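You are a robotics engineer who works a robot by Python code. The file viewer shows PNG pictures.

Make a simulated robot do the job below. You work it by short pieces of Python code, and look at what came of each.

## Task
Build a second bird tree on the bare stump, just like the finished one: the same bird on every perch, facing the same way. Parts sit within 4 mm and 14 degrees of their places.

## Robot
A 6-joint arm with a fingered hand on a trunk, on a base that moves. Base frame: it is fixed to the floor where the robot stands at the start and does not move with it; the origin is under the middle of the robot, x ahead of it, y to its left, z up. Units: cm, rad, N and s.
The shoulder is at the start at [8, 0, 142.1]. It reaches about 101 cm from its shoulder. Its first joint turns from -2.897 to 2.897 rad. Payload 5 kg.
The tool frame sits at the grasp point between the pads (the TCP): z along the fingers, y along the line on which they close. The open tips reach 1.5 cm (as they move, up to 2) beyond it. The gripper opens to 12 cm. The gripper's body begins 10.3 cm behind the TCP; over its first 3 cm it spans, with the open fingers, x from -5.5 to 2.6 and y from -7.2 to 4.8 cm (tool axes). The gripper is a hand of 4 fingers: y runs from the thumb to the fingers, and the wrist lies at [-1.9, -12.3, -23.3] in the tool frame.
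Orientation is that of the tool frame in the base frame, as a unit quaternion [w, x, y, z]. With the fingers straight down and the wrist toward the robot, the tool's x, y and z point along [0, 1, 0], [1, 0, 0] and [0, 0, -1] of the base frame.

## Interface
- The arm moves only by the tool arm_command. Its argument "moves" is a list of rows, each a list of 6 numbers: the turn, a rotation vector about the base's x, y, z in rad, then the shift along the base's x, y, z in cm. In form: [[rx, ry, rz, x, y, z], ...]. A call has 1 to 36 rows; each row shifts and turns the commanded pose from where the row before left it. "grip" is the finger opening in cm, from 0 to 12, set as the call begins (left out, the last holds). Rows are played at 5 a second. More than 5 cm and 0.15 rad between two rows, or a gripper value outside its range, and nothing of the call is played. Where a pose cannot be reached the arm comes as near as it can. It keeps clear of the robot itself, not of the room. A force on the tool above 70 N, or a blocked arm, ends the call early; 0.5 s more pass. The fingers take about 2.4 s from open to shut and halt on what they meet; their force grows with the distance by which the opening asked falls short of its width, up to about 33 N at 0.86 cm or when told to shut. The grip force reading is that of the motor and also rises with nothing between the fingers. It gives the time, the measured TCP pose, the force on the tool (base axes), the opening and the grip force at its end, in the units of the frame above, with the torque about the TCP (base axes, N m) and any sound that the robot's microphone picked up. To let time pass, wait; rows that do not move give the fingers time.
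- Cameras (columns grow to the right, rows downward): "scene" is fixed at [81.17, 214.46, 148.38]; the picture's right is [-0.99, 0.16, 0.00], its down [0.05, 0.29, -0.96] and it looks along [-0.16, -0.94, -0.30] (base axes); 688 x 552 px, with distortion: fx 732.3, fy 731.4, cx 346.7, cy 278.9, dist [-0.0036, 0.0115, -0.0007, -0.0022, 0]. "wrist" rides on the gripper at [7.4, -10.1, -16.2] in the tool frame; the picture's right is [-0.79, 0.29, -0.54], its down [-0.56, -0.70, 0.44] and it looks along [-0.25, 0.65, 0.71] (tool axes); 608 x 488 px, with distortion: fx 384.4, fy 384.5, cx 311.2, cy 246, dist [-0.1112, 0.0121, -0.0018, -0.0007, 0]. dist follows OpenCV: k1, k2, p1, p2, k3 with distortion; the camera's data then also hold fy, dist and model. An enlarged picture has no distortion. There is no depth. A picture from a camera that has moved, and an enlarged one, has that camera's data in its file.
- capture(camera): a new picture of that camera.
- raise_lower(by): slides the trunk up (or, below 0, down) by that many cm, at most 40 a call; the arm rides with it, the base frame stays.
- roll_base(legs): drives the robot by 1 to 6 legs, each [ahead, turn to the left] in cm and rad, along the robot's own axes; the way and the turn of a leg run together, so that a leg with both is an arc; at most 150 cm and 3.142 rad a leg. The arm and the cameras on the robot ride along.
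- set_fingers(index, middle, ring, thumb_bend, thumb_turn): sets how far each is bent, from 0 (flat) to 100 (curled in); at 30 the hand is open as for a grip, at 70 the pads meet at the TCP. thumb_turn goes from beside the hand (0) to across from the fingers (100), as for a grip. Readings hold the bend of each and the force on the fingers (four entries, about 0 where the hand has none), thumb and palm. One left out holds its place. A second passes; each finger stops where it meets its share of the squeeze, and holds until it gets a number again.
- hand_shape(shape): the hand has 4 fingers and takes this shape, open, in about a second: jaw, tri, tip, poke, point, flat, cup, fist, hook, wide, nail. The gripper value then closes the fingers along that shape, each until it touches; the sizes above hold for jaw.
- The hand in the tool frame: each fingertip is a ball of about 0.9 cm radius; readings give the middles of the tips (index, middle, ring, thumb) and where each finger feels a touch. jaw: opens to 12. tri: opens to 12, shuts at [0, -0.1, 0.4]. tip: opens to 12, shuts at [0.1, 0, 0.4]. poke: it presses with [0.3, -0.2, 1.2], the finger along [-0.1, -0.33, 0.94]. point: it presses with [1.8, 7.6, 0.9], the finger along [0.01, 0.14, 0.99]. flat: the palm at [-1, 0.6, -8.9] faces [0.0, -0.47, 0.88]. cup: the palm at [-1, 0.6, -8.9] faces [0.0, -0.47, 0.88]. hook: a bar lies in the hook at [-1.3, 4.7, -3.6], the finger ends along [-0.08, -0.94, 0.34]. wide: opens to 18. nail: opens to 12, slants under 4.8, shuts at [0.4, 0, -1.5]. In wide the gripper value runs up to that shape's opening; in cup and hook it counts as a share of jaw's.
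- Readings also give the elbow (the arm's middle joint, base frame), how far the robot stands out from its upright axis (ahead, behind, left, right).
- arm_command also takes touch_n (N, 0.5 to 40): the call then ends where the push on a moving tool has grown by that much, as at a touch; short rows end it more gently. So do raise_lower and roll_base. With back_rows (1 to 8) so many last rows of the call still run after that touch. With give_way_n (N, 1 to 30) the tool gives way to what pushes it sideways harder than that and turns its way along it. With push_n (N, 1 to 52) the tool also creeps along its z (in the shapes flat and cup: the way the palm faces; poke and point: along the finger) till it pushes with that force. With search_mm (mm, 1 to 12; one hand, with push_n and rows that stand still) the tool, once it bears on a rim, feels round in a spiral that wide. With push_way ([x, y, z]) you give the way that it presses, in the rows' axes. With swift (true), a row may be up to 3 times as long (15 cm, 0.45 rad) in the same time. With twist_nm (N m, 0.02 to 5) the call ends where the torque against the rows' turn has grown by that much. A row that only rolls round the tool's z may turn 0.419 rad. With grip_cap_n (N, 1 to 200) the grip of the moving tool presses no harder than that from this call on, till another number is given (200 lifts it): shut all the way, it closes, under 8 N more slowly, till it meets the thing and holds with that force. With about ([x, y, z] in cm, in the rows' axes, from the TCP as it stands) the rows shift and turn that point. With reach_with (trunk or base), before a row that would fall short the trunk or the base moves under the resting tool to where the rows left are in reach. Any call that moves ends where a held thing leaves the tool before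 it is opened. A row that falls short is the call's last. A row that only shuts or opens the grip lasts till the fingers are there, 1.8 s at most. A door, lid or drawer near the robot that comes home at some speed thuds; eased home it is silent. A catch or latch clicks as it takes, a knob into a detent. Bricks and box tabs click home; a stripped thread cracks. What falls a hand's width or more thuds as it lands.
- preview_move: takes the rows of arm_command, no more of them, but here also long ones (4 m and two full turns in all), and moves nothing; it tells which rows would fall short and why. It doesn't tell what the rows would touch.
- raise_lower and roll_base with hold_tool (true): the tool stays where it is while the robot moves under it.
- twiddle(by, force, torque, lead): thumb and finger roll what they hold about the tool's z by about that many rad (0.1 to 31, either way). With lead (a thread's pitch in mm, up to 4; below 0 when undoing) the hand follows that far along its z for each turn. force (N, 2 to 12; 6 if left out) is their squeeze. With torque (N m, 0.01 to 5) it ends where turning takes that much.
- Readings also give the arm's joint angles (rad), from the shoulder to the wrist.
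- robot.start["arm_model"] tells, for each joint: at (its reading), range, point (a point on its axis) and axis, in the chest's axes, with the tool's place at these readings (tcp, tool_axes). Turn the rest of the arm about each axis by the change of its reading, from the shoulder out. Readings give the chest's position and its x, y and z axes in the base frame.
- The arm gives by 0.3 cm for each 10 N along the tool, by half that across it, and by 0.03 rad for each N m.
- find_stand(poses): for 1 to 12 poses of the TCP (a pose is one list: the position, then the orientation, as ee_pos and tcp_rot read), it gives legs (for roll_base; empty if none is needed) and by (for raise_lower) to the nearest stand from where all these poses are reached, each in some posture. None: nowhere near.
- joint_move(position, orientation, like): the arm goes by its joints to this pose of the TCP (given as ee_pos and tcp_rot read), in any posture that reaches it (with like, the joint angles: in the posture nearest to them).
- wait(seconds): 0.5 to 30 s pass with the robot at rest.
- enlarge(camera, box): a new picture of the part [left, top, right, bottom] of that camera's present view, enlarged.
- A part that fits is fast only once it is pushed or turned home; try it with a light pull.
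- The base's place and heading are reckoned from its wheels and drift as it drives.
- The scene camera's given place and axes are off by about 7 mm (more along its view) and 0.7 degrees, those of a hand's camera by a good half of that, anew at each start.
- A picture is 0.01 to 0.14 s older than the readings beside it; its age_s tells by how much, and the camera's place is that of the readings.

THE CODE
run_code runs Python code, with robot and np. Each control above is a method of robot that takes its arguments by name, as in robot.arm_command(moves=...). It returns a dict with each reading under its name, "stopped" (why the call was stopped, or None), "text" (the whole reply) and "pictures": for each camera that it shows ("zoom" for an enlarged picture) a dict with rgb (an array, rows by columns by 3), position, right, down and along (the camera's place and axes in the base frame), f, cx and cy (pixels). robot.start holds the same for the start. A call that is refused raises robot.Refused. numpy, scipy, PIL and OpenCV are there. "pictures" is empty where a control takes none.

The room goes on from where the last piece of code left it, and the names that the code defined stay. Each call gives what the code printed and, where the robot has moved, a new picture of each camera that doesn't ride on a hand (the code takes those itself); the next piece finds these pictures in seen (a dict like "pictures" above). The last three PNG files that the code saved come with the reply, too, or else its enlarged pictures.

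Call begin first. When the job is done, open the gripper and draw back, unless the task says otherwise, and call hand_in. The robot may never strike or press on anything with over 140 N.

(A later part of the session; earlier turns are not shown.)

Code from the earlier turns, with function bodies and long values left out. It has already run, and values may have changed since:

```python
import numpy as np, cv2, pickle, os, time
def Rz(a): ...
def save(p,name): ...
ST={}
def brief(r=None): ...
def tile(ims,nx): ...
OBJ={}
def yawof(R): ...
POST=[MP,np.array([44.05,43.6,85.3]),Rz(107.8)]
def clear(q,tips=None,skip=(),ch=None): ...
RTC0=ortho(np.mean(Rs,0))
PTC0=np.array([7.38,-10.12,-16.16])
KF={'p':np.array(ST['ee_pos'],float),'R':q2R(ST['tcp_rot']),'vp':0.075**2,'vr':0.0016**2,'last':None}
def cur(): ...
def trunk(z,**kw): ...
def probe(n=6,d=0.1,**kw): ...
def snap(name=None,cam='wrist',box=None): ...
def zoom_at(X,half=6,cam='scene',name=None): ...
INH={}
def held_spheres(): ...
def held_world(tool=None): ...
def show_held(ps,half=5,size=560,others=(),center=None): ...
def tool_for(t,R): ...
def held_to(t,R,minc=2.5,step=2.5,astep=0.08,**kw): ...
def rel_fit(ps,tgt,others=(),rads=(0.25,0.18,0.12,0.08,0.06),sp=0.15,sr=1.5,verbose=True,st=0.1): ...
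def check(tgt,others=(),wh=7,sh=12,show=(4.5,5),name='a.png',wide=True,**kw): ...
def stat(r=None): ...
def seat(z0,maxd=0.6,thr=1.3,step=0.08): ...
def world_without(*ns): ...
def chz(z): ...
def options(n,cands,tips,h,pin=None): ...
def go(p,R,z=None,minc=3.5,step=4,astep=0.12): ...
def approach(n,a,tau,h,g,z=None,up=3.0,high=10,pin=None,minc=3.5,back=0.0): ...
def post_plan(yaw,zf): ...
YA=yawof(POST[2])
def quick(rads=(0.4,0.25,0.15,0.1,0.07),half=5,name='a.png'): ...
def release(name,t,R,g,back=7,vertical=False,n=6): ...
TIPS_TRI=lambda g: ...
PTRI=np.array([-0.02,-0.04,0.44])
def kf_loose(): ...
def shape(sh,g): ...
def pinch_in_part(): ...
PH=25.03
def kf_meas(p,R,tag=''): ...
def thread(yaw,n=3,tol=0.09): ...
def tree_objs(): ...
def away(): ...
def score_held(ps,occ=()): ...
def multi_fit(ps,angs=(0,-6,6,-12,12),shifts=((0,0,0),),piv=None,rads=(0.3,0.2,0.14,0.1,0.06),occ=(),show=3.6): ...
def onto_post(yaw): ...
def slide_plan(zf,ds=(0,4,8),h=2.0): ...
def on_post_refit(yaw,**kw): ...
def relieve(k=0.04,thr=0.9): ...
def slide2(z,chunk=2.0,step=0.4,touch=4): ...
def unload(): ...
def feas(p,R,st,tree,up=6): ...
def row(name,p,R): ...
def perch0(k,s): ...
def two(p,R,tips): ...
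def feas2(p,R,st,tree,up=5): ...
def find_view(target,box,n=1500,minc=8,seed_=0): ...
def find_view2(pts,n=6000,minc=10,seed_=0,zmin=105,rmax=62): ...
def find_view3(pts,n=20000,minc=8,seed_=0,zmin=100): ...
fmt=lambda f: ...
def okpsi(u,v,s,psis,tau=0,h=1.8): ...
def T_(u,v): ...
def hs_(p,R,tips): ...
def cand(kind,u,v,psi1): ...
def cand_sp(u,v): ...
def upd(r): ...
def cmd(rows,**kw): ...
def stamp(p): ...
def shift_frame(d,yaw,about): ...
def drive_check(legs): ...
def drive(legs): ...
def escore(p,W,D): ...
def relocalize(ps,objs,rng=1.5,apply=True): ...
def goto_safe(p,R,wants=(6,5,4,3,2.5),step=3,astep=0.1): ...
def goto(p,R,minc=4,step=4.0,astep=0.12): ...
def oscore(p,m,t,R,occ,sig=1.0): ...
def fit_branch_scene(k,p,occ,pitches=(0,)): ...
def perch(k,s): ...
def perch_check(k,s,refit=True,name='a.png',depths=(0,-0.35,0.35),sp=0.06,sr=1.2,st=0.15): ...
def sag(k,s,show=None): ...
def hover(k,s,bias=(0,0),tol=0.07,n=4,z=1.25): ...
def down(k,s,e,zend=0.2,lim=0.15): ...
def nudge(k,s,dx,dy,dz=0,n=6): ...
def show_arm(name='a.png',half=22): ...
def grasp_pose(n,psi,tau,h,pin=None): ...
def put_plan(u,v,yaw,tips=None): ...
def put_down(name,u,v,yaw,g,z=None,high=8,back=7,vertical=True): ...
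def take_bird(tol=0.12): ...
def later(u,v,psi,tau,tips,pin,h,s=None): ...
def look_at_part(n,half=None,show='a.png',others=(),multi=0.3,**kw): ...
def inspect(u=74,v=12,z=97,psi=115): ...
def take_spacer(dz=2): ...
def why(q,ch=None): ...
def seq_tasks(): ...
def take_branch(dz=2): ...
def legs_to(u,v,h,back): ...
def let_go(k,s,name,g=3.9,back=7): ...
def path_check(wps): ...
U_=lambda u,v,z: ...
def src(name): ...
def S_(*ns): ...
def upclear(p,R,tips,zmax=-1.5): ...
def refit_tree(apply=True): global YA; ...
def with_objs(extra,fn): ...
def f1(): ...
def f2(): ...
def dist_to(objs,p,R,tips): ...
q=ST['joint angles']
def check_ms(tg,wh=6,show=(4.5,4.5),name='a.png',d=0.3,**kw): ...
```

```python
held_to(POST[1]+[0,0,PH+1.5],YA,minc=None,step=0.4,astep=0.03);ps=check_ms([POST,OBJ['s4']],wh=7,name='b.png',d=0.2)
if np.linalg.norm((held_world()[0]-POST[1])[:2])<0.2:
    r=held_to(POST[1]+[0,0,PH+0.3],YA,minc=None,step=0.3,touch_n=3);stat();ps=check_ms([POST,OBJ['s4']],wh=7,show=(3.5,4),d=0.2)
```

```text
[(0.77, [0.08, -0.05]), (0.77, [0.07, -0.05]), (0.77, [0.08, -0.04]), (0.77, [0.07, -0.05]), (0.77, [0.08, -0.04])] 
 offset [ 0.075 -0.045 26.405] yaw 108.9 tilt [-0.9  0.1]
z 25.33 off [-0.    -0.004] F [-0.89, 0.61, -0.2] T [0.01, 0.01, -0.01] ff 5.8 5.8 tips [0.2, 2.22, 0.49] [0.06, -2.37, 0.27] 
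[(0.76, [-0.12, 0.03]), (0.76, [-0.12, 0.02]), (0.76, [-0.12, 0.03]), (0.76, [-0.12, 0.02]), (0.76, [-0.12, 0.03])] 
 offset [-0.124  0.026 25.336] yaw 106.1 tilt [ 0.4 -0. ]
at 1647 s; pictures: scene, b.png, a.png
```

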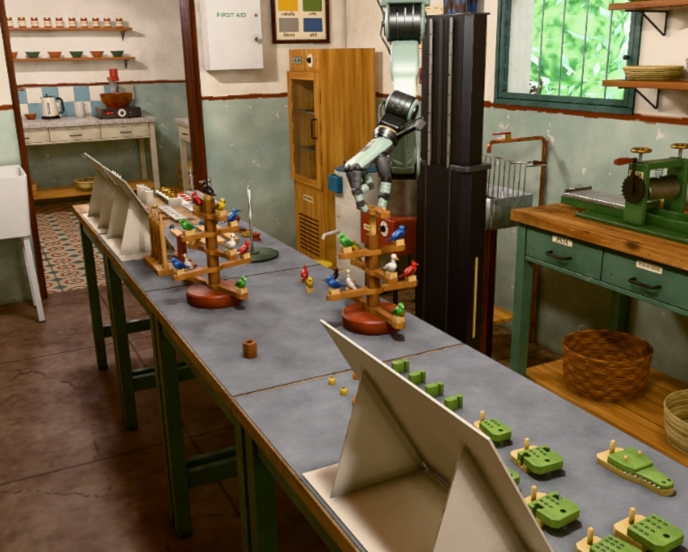

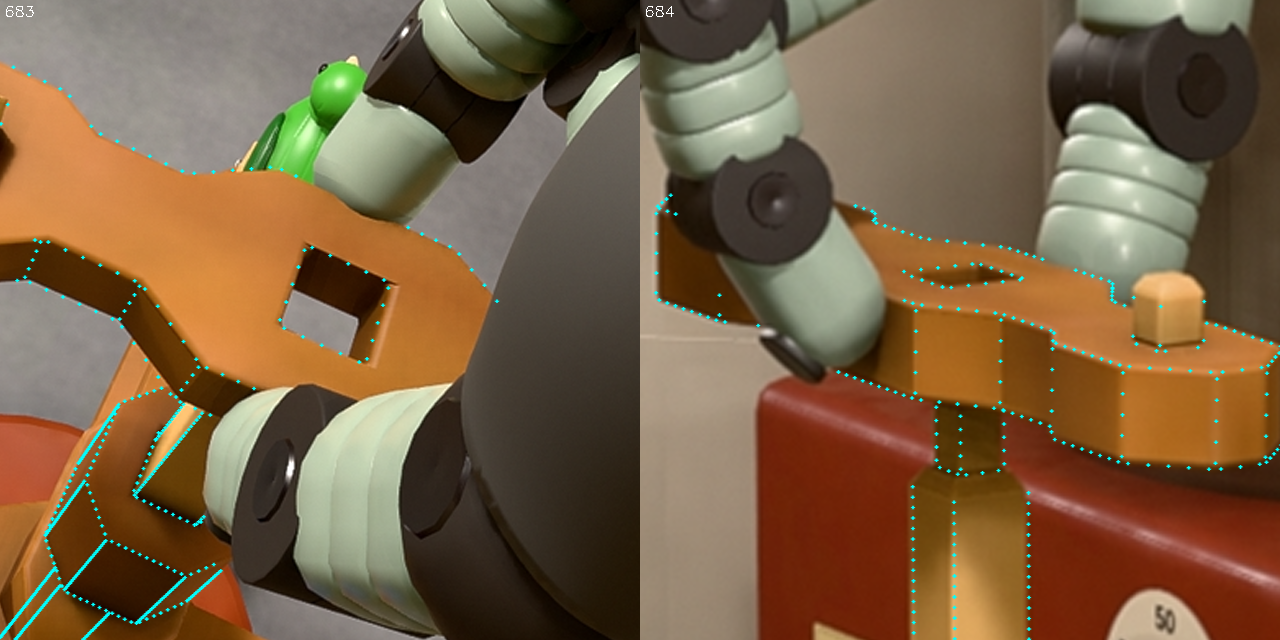

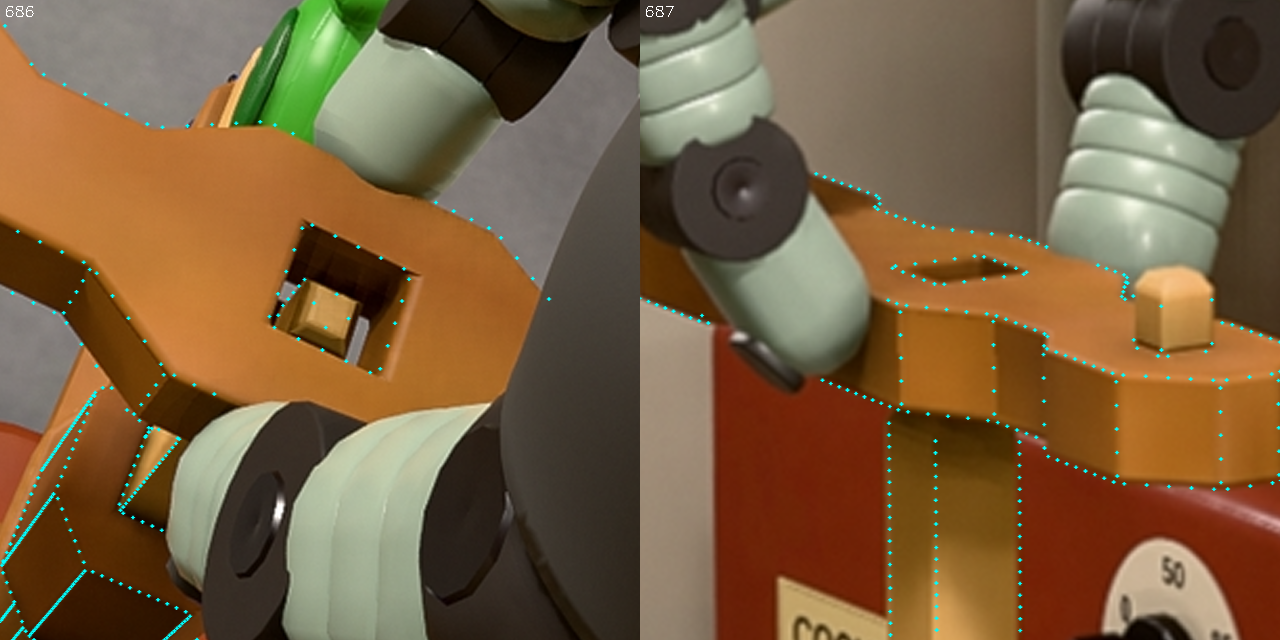

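```python
ok=thread(YA);print(ok)
```

```text
offset [ 0.075  0.007 25.333]
z 24.33 off [0.076 0.005] F [-0.24, -0.54, -0.18] T [0.04, -0.0, 0.01] ff 5.6 5.8 tips [0.2, 2.22, 0.49] [0.06, -2.37, 0.27] 
z 23.33 off [0.079 0.001] F [-0.04, 0.11, 0.1] T [-0.01, -0.02, -0.03] ff 5.7 5.8 tips [0.2, 2.22, 0.49] [0.06, -2.37, 0.27] 
z 22.33 off [ 0.08  -0.002] F [0.4, -0.47, -0.26] T [-0.03, 0.01, 0.01] ff 5.9 5.8 tips [0.2, 2.22, 0.49] [0.06, -2.37, 0.27] 
   fit [(692, 85, 95, 1.25), (693, 180, 183, 0.53), (694, 140, 145, 0.38), (692, 49, 51, 0.28), (693, 76, 84, 0.25), (694, 49, 51, 0.48)]
in-hand change [ 0.007 -0.031 -0.051  0.243 -0.311  0.142] tool [-0.093  0.059 -0.022] [-0.014 -0.004  0.013] scene [ 0.037 -0.009  0.002] 
 held at [ 44.176  43.611 107.846] yaw 106.02 tilt [0.539 0.293]
offset [-0.042  0.035 22.353]
True
at 1652 s; pictures: scene, b.png, a.png
```

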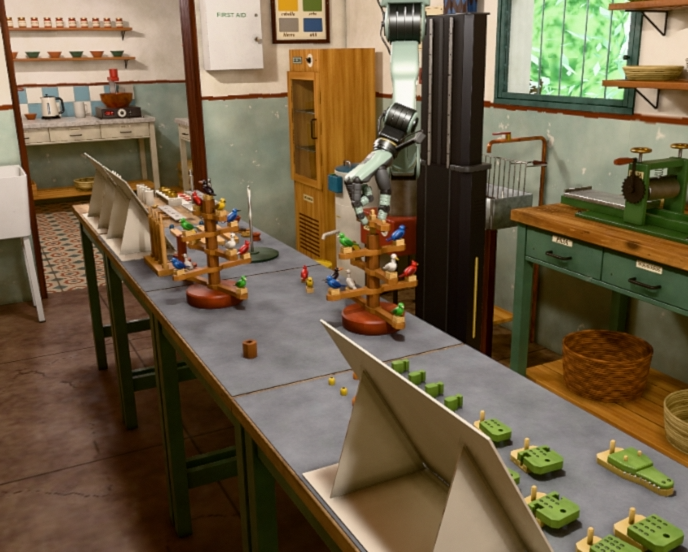

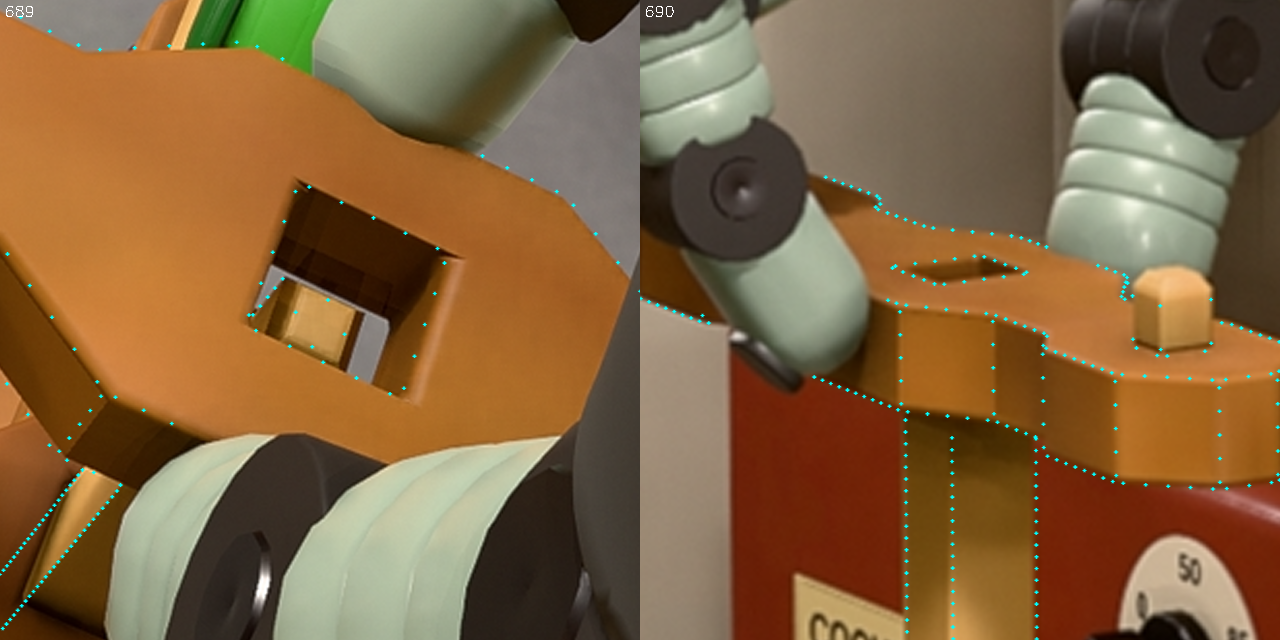

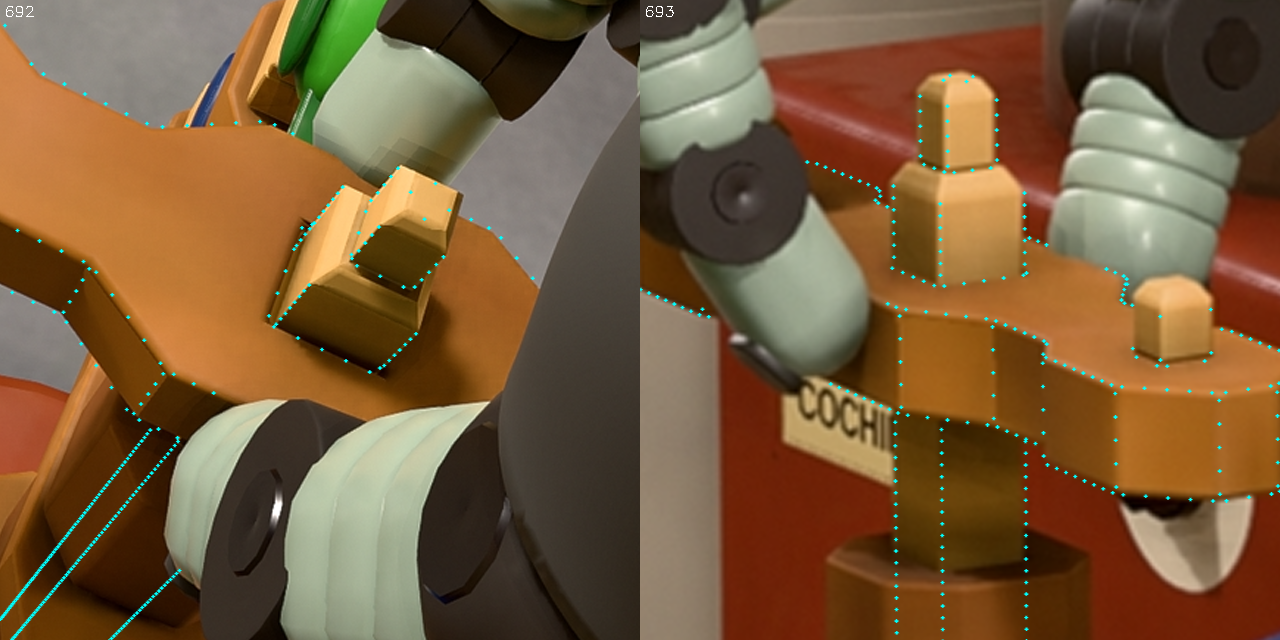

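```python
ok=slide2(20.25,chunk=1.1,step=0.3);print(ok)
if ok: print(seat(0,maxd=.42,thr=1.0))
ps=check([POST],wh=7,show=(5,6),sr=2,others=tree_objs());print(held_world()[0]-POST[1])
```

```text
z 21.25 off [-0.04   0.034] F [0.44, -1.99, 0.61] T [0.01, 0.04, 0.01] ff 5.5 6.1 tips [0.2, 2.22, 0.49] [0.06, -2.37, 0.27] 
z 20.25 off [-0.017 -0.05 ] F [0.0, 0.01, -0.64] T [-0.02, 0.01, -0.01] ff 5.6 5.6 tips [0.2, 2.22, 0.49] [0.06, -2.37, 0.27] 
True
z 20.17 off [-0.013 -0.054] F [0.32, 1.01, -0.11] T [0.01, -0.0, -0.03] ff 5.9 5.5 tips [0.2, 2.22, 0.49] [0.06, -2.37, 0.27] 
z 20.09 off [-0.008 -0.059] F [-0.75, 0.94, 0.17] T [0.0, 0.01, 0.02] ff 5.6 5.9 tips [0.2, 2.22, 0.49] [0.06, -2.37, 0.27] 
z 20.01 off [-0.004 -0.065] F [-0.15, 1.88, 0.32] T [-0.02, 0.0, 0.01] ff 6.0 5.4 tips [0.2, 2.22, 0.49] [0.06, -2.37, 0.27] 
z 19.93 off [-0.001 -0.067] F [0.43, 0.73, 3.05] T [-0.02, -0.02, -0.04] ff 6.4 5.6 tips [0.2, 2.22, 0.49] [0.06, -2.37, 0.27] 
True
   fit [(695, 117, 132, 0.74), (696, 175, 182, 0.59), (697, 126, 137, 0.37), (695, 96, 96, 0.17), (696, 92, 92, 0.37), (697, 93, 96, 0.39)]
in-hand change [ 0.01  -0.008 -0.093 -0.408 -0.129 -1.151] tool [-0.034  0.043  0.062] [ 0.034  0.011 -0.002] scene [ 0.044 -0.013  0.01 ] 
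 held at [ 44.191  43.539 105.572] yaw 107.06 tilt [-0.157  0.174]
[-0.027 -0.038 20.078]
at 1662 s; pictures: scene, a.png
```

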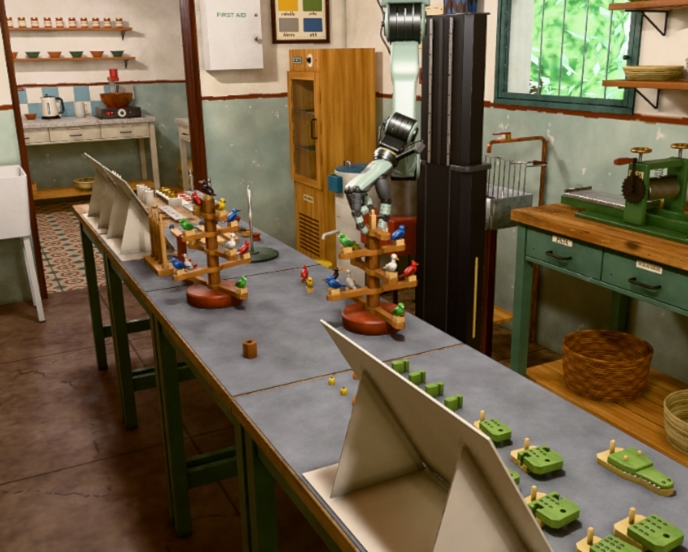

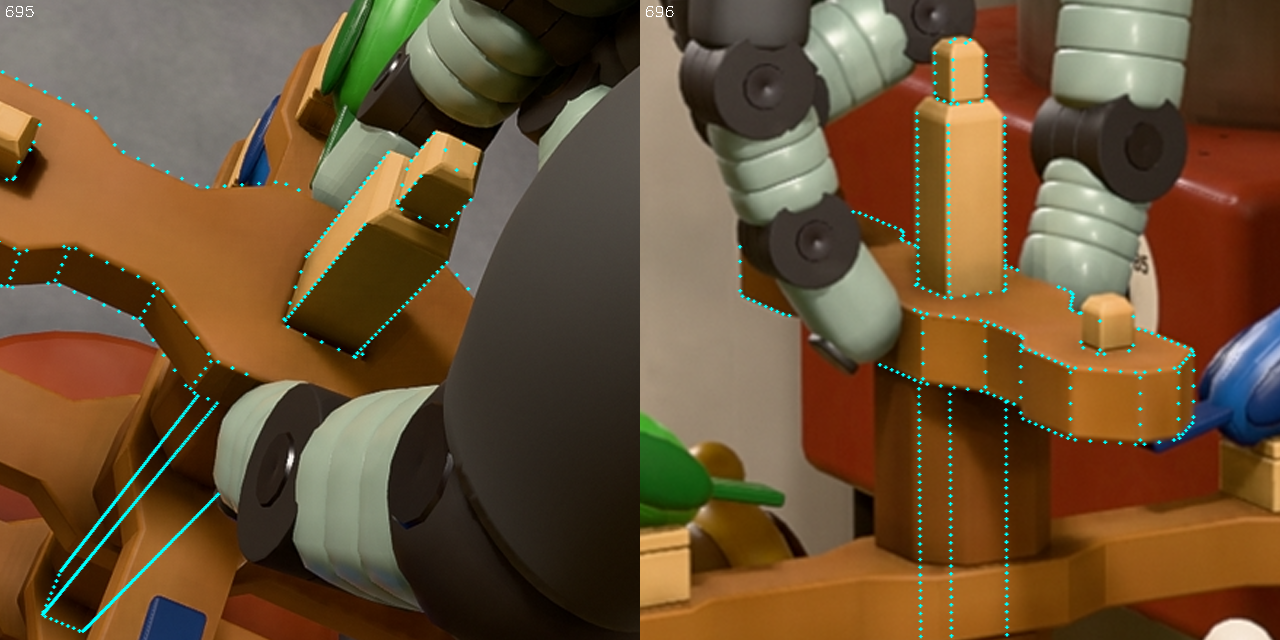

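```python
release('L5',POST[1]+[0,0,20.02],Rz(YA),4.6)
kf_loose()
ps=look_at_part('L5',sz=0.2,others=[POST,OBJ['L4']]);print(OBJ['L5'][1]-POST[1],yawof(OBJ['L5'][2]))
away()
```

```text
hand tip 4.68 [54.0, 93.0, 95.0, 53.0, 100.0] [[0.07, 3.22, 0.51], [-1.12, -0.39, -5.57], [-3.38, -0.84, -6.61], [-0.14, -3.31, 0.3]]
t 1667.0 pos [45.149, 41.883, 114.4] F [0.6, -0.51, 0.0] T [0.0, 0.01, 0.01] open 4.68 gf 0.0 ff [0.0, 0.0, 0.0, 0.1, 0.0, 0.0] stop None
L5 scores [0.75] [0.75, 0.75] moved [ 0.032 -0.037  0.038] -0.1 tool [0.086 0.156 0.173]
[ 0.032 -0.037 20.058] 106.99666304421491
(11.195901469714382, 'parts')
Traceback (most recent call last):
  File "code290", line 4, in <module>
    away()
    ~~~~^^
  File "code122", line 3, in away
    lin(cur()[0]-Rz(yawof(B))[:,0]*4+[0,0,2],step=2.5,minc=1);print(clear(ST['joint angles']))
    ~~~^^^^^^^^^^^^^^^^^^^^^^^^^^^^^^^^^^^^^^^^^^^^^^^^^^^^^^
RuntimeError: line leaves reach at [ 46.248  37.651 122.671] [-0.769  0.313  0.     2.273 -0.418 -1.986  0.728]
at 1669 s; pictures: scene, a.png
```

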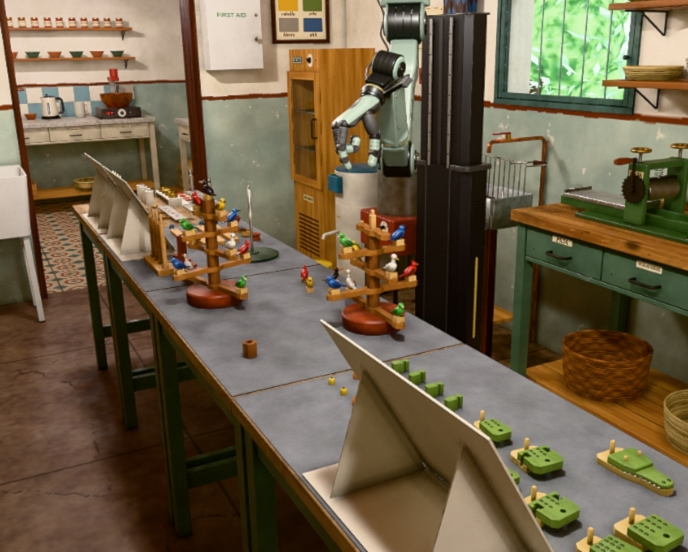

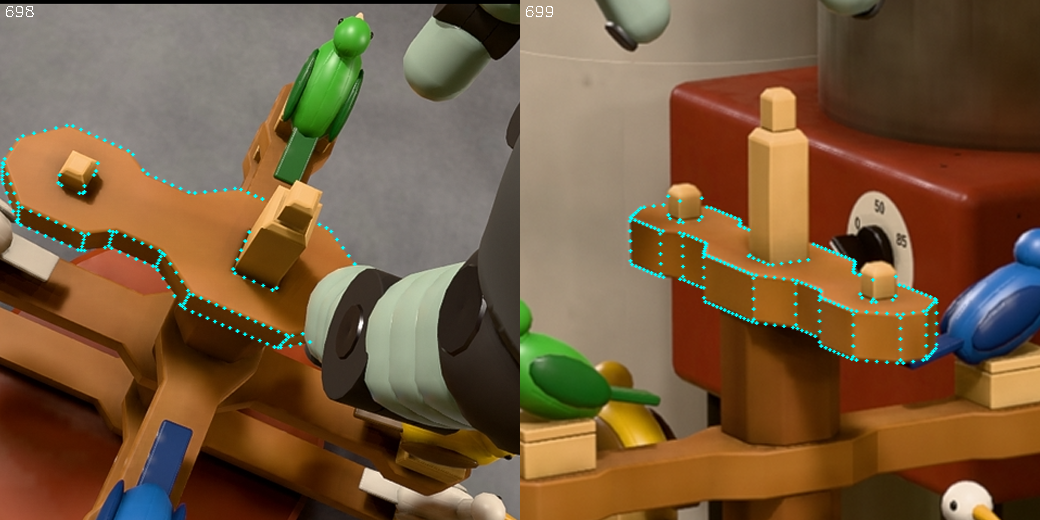

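```python
world_without();shape('tri',4.35)
options('sp1',[(172,15),(172,20),(172,25)],TIPS_TRI(4.35),2.3,PTRI)
ps=approach('sp1',172,21,2.3,4.35,z=129,up=3.5,high=9,pin=PTRI,minc=4);print(OBJ['sp1'][1],yawof(OBJ['sp1'][2]),why(ST['joint angles']))
```

```text
hand tri 4.44 [55.0, 55.0, 95.0, 55.0, 100.0] [[1.14, 3.11, 0.47], [-1.12, 3.06, 0.47], [-3.28, -0.76, -6.48], [-0.01, -3.21, 0.22]]
sp1 a 172 psi 127 tau 15 hand (9.38, 'b2-') [  8.2 -12.  -18.5] trunk (130, 5.9, np.float64(0.26))
sp1 a 172 psi 127 tau 20 hand (9.63, 'b2-') [  7.4 -10.1 -16.2] trunk (130, 6.6, np.float64(0.27))
sp1 a 172 psi 127 tau 25 hand (9.96, 'b2-') [  7.4 -10.1 -16.2] trunk (127, 6.8, np.float64(0.39))
path clearance 9.2 [array([ 76.,  57., 120.])]
way down (4.419737679452529, 'table')
sp1 scores [0.8] [0.82, 0.78] moved [-0.002 -0.076 -0.032] 0.0 tool [0.058 0.223 0.046]
[76.123 57.494 81.812] -45.317905150161806 [('hand', 130, 10.8, array([ 78.,  28., 108.]), array([ 65.,  28., 106.])), ('arm', 13, 6.9, array([ 61.,   7., 106.]), array([ 55.,  16., 101.]))]
at 1685 s; pictures: scene, a.png
```

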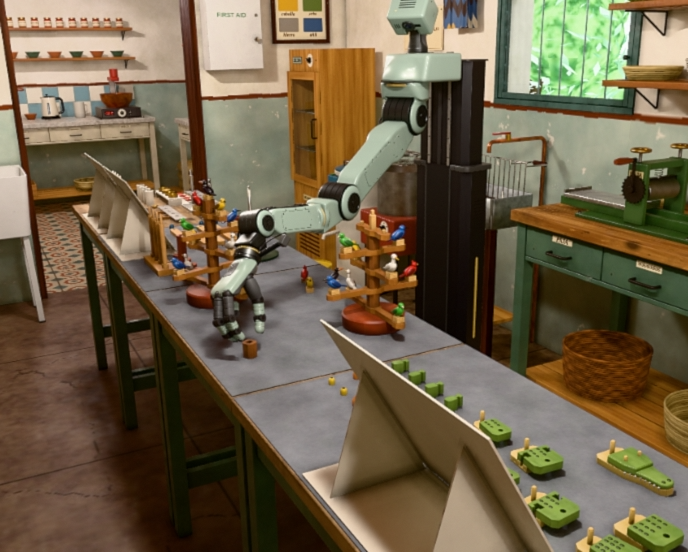

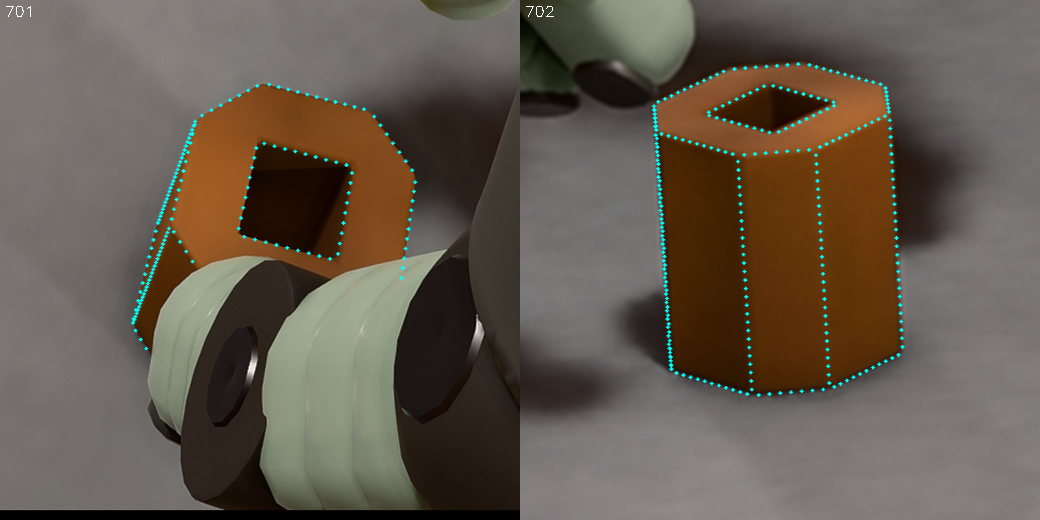

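```python
print(take_spacer())
t,R=held_world();print(t,yawof(R),np.degrees(R[:2,2]),pinch_in_part(),why(ST['joint angles']))
```

```text
hand clearance (9.64, 'b2-', array([  7.4, -10.1, -16.2]))
t 1688.2 pos [76.326, 57.226, 84.44] F [-0.5, -0.4, 0.4] T [0.04, -0.01, 0.01] open 4.44 gf 0.1 ff [0.0, 0.1, 0.1, 0.1, 0.1, 0.1] stop None
sp1 scores [0.74] [0.72, 0.76] moved [-0.009  0.002 -0.002] -0.0 tool [ 0.004  0.042 -0.064]
grasp error (tool axes) [-0.005  0.032  0.068] z -0.07
t 1692.1 pos [76.326, 57.216, 84.45] F [0.3, 0.4, -0.4] T [-0.03, -0.02, -0.02] open 2.34 gf 5.9 ff [3.7, 3.1, 0.0, 0.0, 5.8, 0.0] stop None
[[1.23, 1.91, 0.55], [-1.14, 1.88, 0.4], [-3.27, -0.61, -7.84], [0.03, -2.43, 0.36]] [[1.04, 1.24, 0.54], [-0.84, 1.3, 0.58], None, [0.17, -1.62, 0.31]]
t 1694.4 pos [76.208, 57.368, 86.56] F [0.3, -0.1, 0.1] T [0.01, 0.05, 0.0] open 2.44 gf 5.5 ff [4.5, 2.4, 0.0, 0.1, 6.2, 0.0] stop None
[(np.float64(0.74), -6, (0, 0, 0)), (np.float64(0.74), 6, (0, 0, 0)), (np.float64(0.74), 0, (0, 0, 0))]
world [75.919 57.679 83.813] yaw -42.9 tilt [ 3.036 -2.386] eff tau 17.3 [array([-0.751,  1.407,  2.714]), array([1.072, 1.084, 2.032]), array([-0.352, -1.619,  2.32 ])]
True
[75.919 57.679 83.813] -42.898099062071914 [ 3.036 -2.386] [array([-0.751,  1.407,  2.714]), array([1.072, 1.084, 2.032]), array([-0.352, -1.619,  2.32 ])] [('hand', 132, 10.8, array([ 79.,  28., 107.]), array([ 65.,  28., 106.])), ('arm', 13, 6.9, array([ 61.,   7., 106.]), array([ 56.,  16., 101.])), ('held', 37, 20.4, array([89., 31., 87.]), array([68., 28., 91.]))]
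at 1694 s; pictures: scene, b.png, a.png
```

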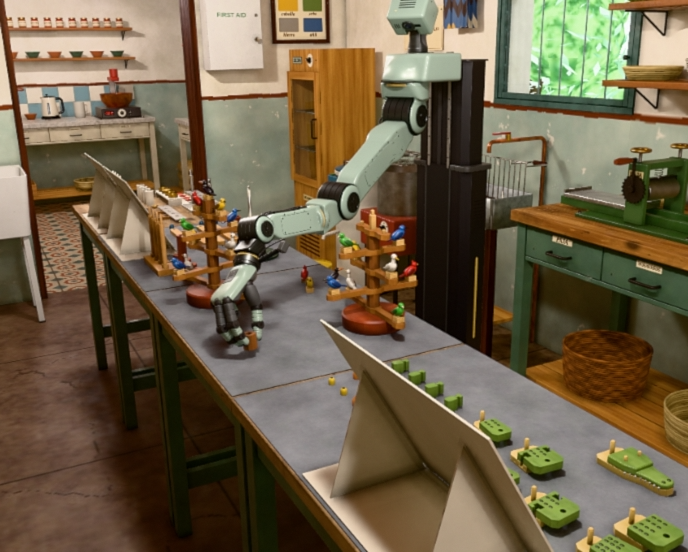

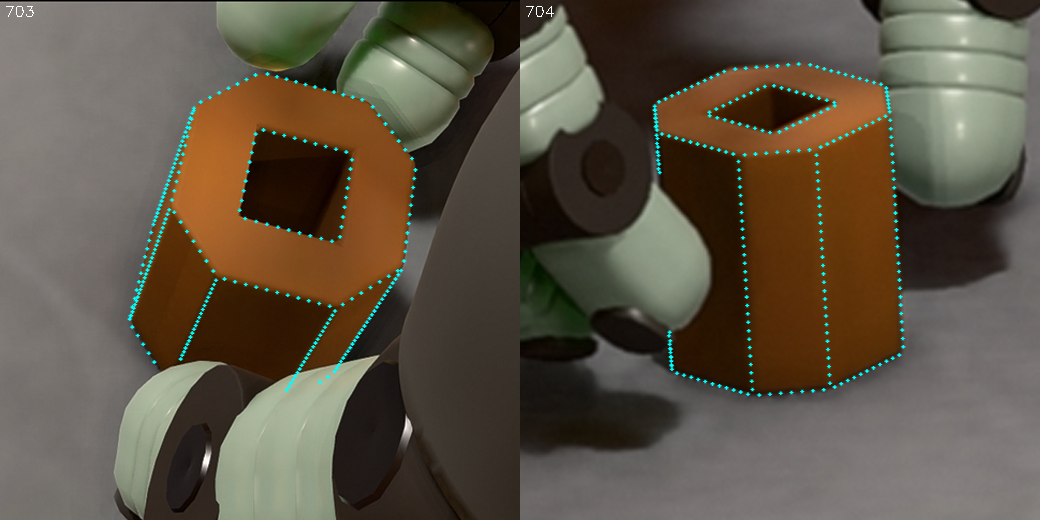

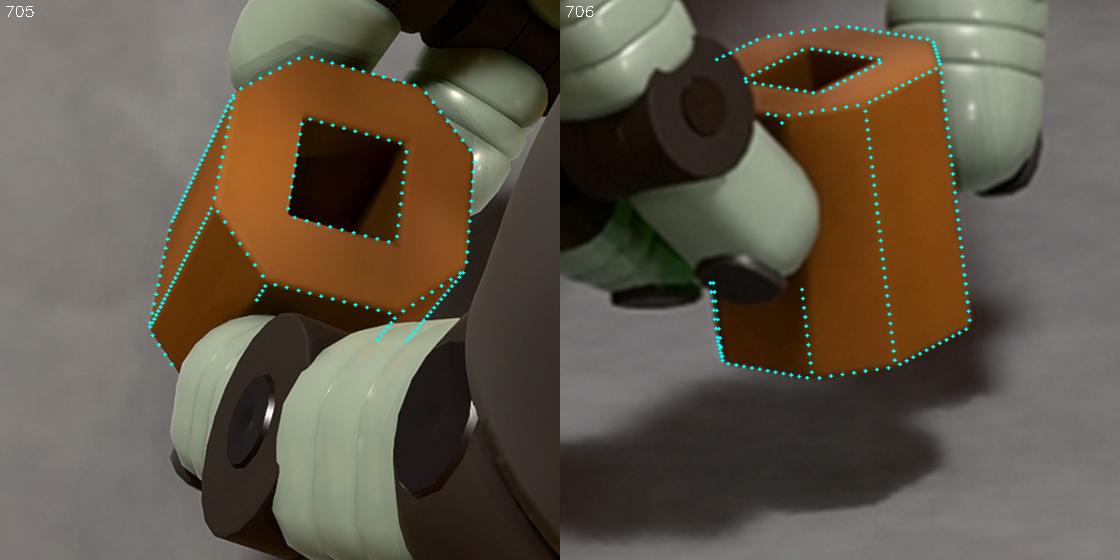

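```python
q=ST['joint angles'];c=min(clear(q,ch=chz(z)) for z in np.linspace(132,155.7,10));print(c)
assert c[0]>4
trunk(155.7);probe(2)
post_plan(YA+180,21.4)
p,B=tool_for(POST[1]+[0,0,PH+5],Rz(YA+180));go(p,B,155.7,minc=3,step=2.5,astep=0.1);kf_loose();probe(4)
ps=quick(name='b.png')
held_to(POST[1]+[0,0,PH+2.5],YA+180,minc=1,step=1.0);probe(2)
ps=check_ms([POST,OBJ['L5']],wh=7);print(pinch_in_part(),ST['finger forces'])
```

```text
(4.370087812666171, 'table')
hand [(4.91, 'post'), (3.42, 'post'), (2.04, 'post'), (1.0, 'post'), (0.47, 'post'), (0.44, 'post')]
trunk (155.7, 19.6, 0.2)
path clearance 99.0 [array([ 45.,  48., 120.]), array([ 44.,  43., 118.])]
   fit [(707, 200, 214, 0.54), (708, 209, 239, 0.45)]
held: change [ 0.084 -0.038 -0.008  1.225  1.873 -0.975] scene shift [-0.132  0.009  0.099] | in tool [-0.474 -0.168  2.616] | world [ 44.156  43.724 115.618] yaw -71.61 tilt [ 0.917 -1.726]
[(0.78, [-0.17, 0.18]), (0.44, [0.23, 0.14]), (0.79, [-0.16, 0.18]), (0.79, [-0.17, 0.18]), (0.43, [-0.19, -0.01])] 
 offset [-0.167  0.176 27.612] yaw -72.9 tilt [ 0.3 -0.1]
[array([-0.653,  1.522,  2.545]), array([1.011, 1.135, 2.001]), array([-0.417, -1.523,  2.291])] [4.2, 2.2, 0.0, 0.1, 5.9, 0.0]
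at 1710 s; pictures: scene, b.png, a.png
```

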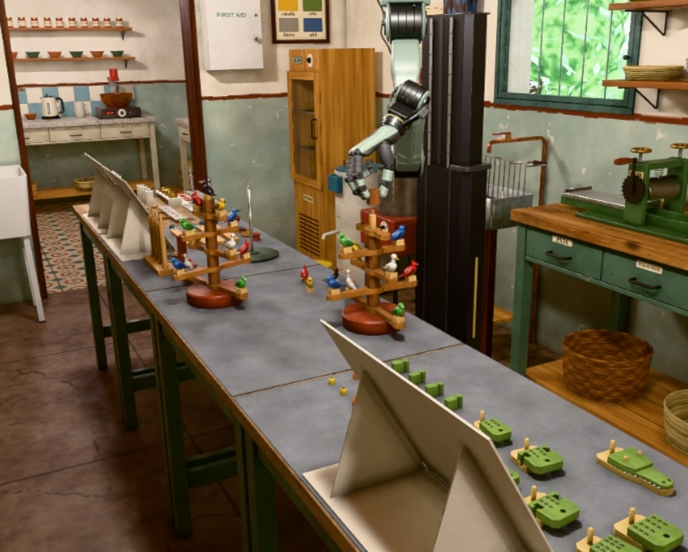

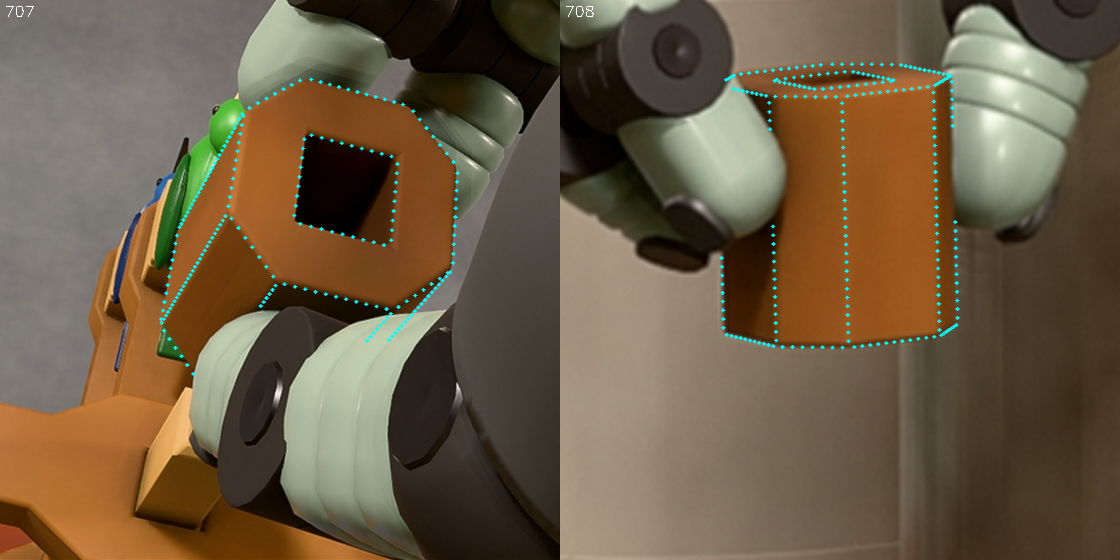

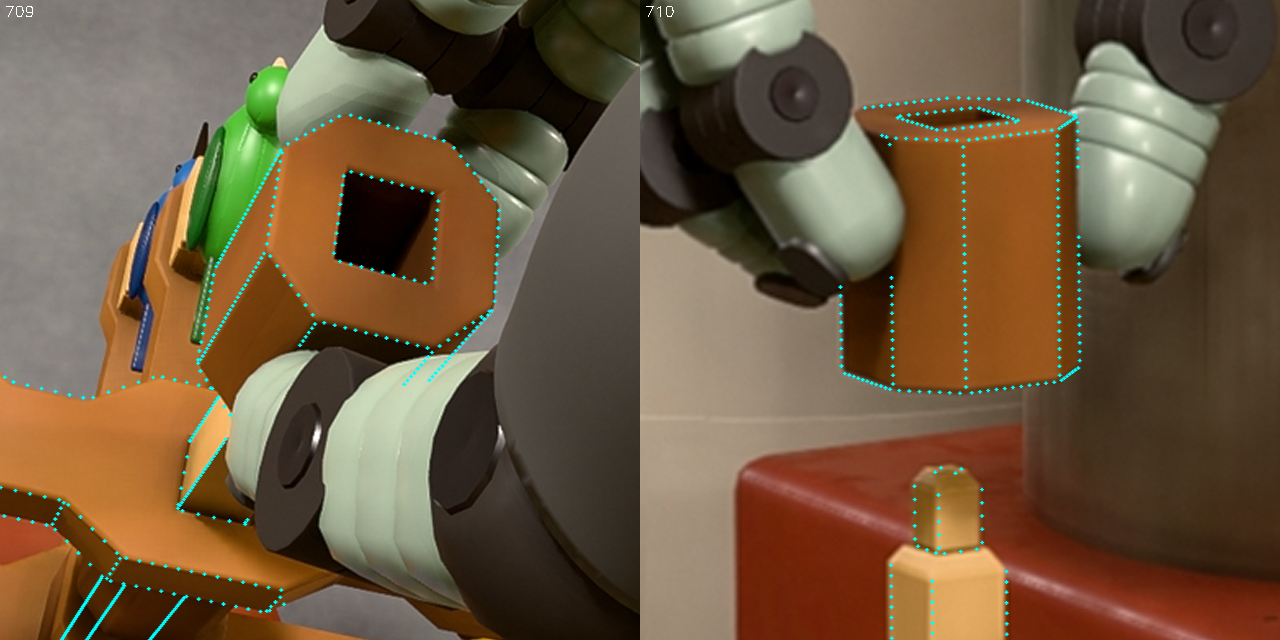

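```python
held_to(POST[1]+[0,0,PH+1.5],YA+180,minc=None,step=0.4,astep=0.03);ps=check_ms([POST,OBJ['L5']],wh=7,name='b.png',d=0.15)
if np.linalg.norm((held_world()[0]-POST[1])[:2])<0.2:
    e=held_world()[0]-POST[1]
    r=cmd([[0,0,0,-0.7*e[0],-0.7*e[1],0]]+[[0,0,0,0,0,(PH+0.4-e[2])/4]]*4+[[0]*6]*3,touch_n=3);stat();ps=check_ms([POST,OBJ['L5']],wh=7,show=(3.5,4),d=0.15)
```

```text
[(0.77, [0.05, 0.07]), (0.77, [0.05, 0.07]), (0.77, [0.05, 0.07]), (0.77, [0.05, 0.07]), (0.77, [0.05, 0.07])] 
 offset [ 0.05   0.068 26.729] yaw -73.1 tilt [-0.2 -0.3]
z 25.43 off [0.017 0.017] F [0.16, 0.06, 0.11] T [0.05, 0.01, 0.03] ff 4.2 5.8 tips [1.23, 1.91, 0.55] [-0.03, -2.36, 0.32] 
[(0.78, [0.11, -0.16]), (0.79, [0.11, -0.16]), (0.78, [0.11, -0.15]), (0.49, [0.12, -0.04]), (0.78, [0.11, -0.16])] 
 offset [ 0.112 -0.156 25.378] yaw -72.8 tilt [ 0.1 -0.2]
at 1713 s; pictures: scene, b.png, a.png
```

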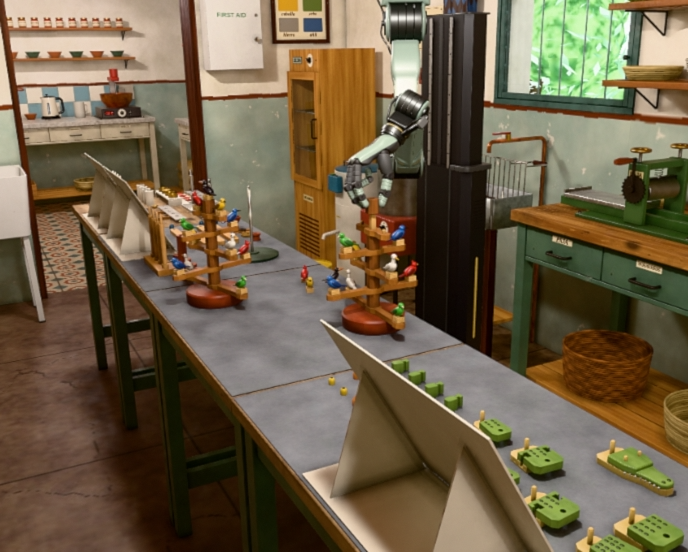

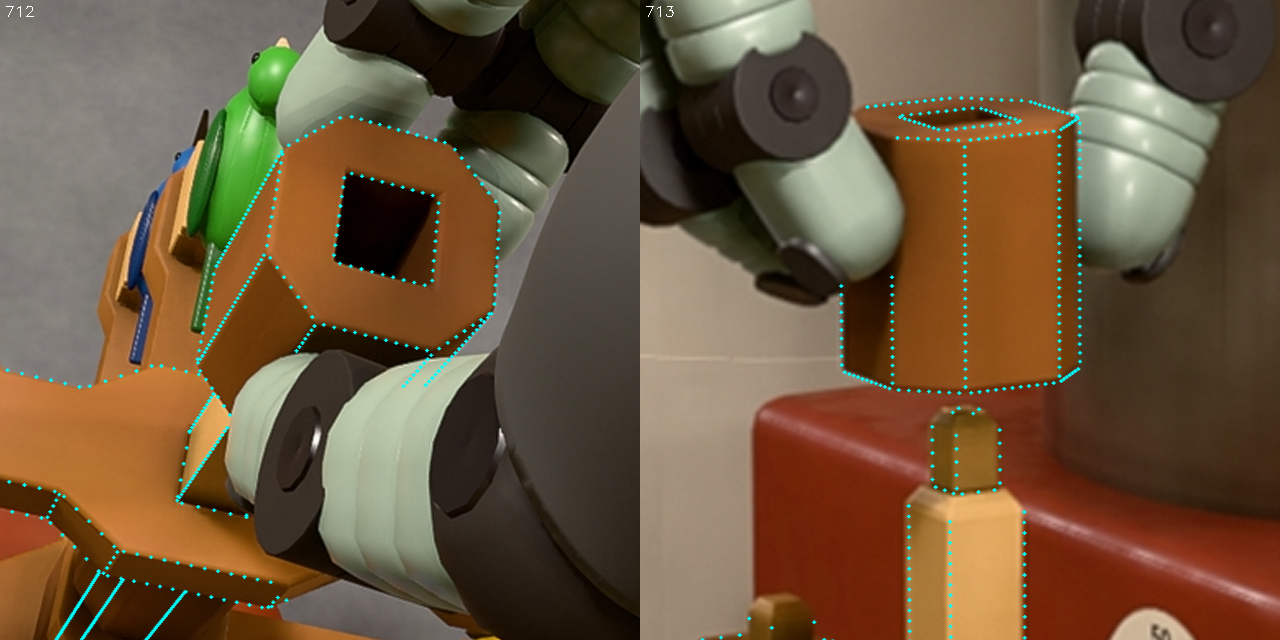

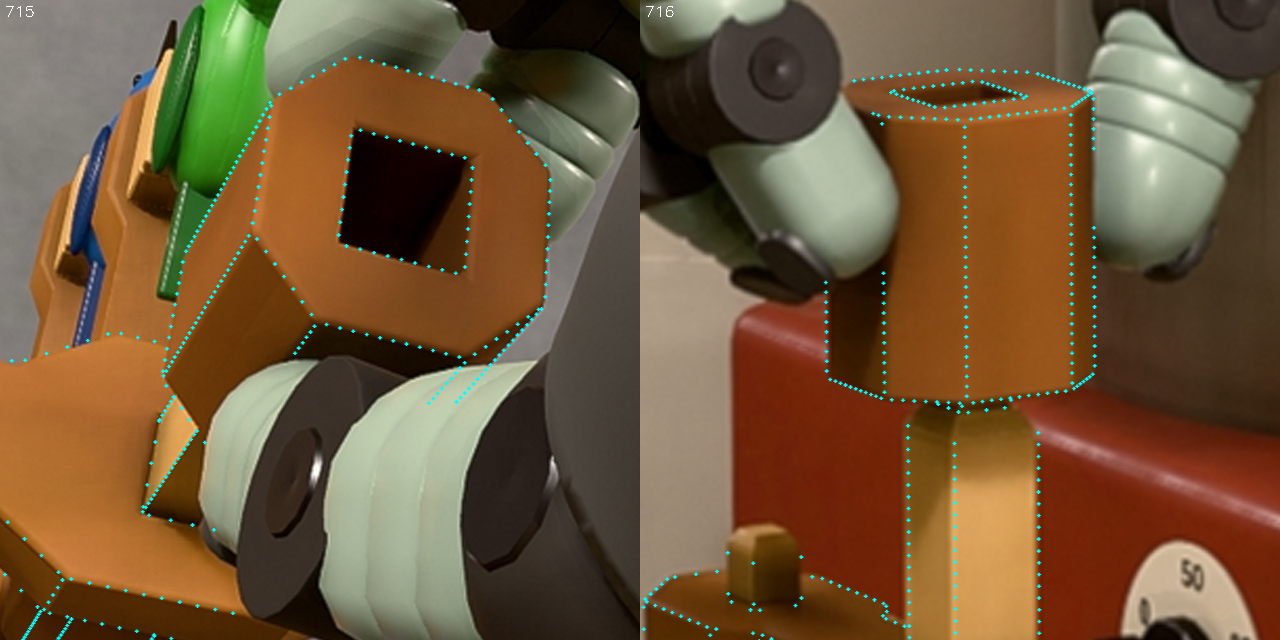

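```python
for i in range(4):
    e=held_world()[0]-POST[1]
    if np.linalg.norm(e[:2])<0.075: break
    cmd([[0,0,0,-0.65*e[0],-0.65*e[1],0]]+[[0]*6]*3);ps=check_ms([POST,OBJ['L5']],wh=7,show=(3.5,4),d=0.12,name='b.png')
e=held_world()[0]-POST[1]
if np.linalg.norm(e[:2])<0.1:
    for i in range(6):
        r=cmd([[0,0,0,0,0,-0.17]]+[[0]*6]*4);stat()
        if r['mean force'][2]>1.2: break
    ps=check_ms([POST,OBJ['L5']],wh=7,show=(3.5,4),d=0.12)
```

```text
[(0.78, [0.01, -0.05]), (0.78, [0.01, -0.05]), (0.78, [0.01, -0.05]), (0.79, [0.01, -0.05]), (0.78, [0.01, -0.05])] 
 offset [ 0.01  -0.051 25.375] yaw -72.9 tilt [ 0.  -0.1]
z 25.20 off [ 0.012 -0.053] F [-0.37, 0.34, -0.43] T [0.0, 0.03, 0.01] ff 4.2 5.9 tips [1.23, 1.91, 0.55] [-0.03, -2.36, 0.32] 
z 25.03 off [ 0.014 -0.055] F [0.11, 0.23, -0.24] T [-0.0, -0.02, -0.02] ff 4.1 5.9 tips [1.23, 1.91, 0.55] [-0.03, -2.36, 0.32] 
z 24.86 off [ 0.015 -0.059] F [0.17, 0.19, -0.01] T [-0.02, 0.0, -0.01] ff 4.2 5.7 tips [1.23, 1.91, 0.55] [-0.03, -2.36, 0.32] 
z 24.68 off [ 0.016 -0.062] F [0.24, 0.38, -0.05] T [0.0, 0.03, -0.02] ff 4.5 5.6 tips [1.23, 1.91, 0.55] [0.09, -2.32, 0.27] 
z 24.51 off [ 0.018 -0.066] F [0.21, 0.01, -0.1] T [0.02, 0.01, 0.02] ff 4.7 5.2 tips [1.13, 1.88, 0.51] [0.13, -2.43, 0.45] 
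z 24.34 off [ 0.019 -0.069] F [0.6, 0.06, 0.08] T [0.0, 0.03, 0.02] ff 4.4 5.8 tips [1.13, 1.88, 0.51] [-0.09, -2.41, 0.32] 
[(0.76, [0.02, -0.05]), (0.76, [0.02, -0.05]), (0.76, [0.02, -0.05]), (0.76, [0.02, -0.04]), (0.76, [0.02, -0.05])] 
 offset [ 0.02  -0.045 24.297] yaw -74.1 tilt [-0.9 -1.5]
at 1720 s; pictures: scene, b.png, a.png
```

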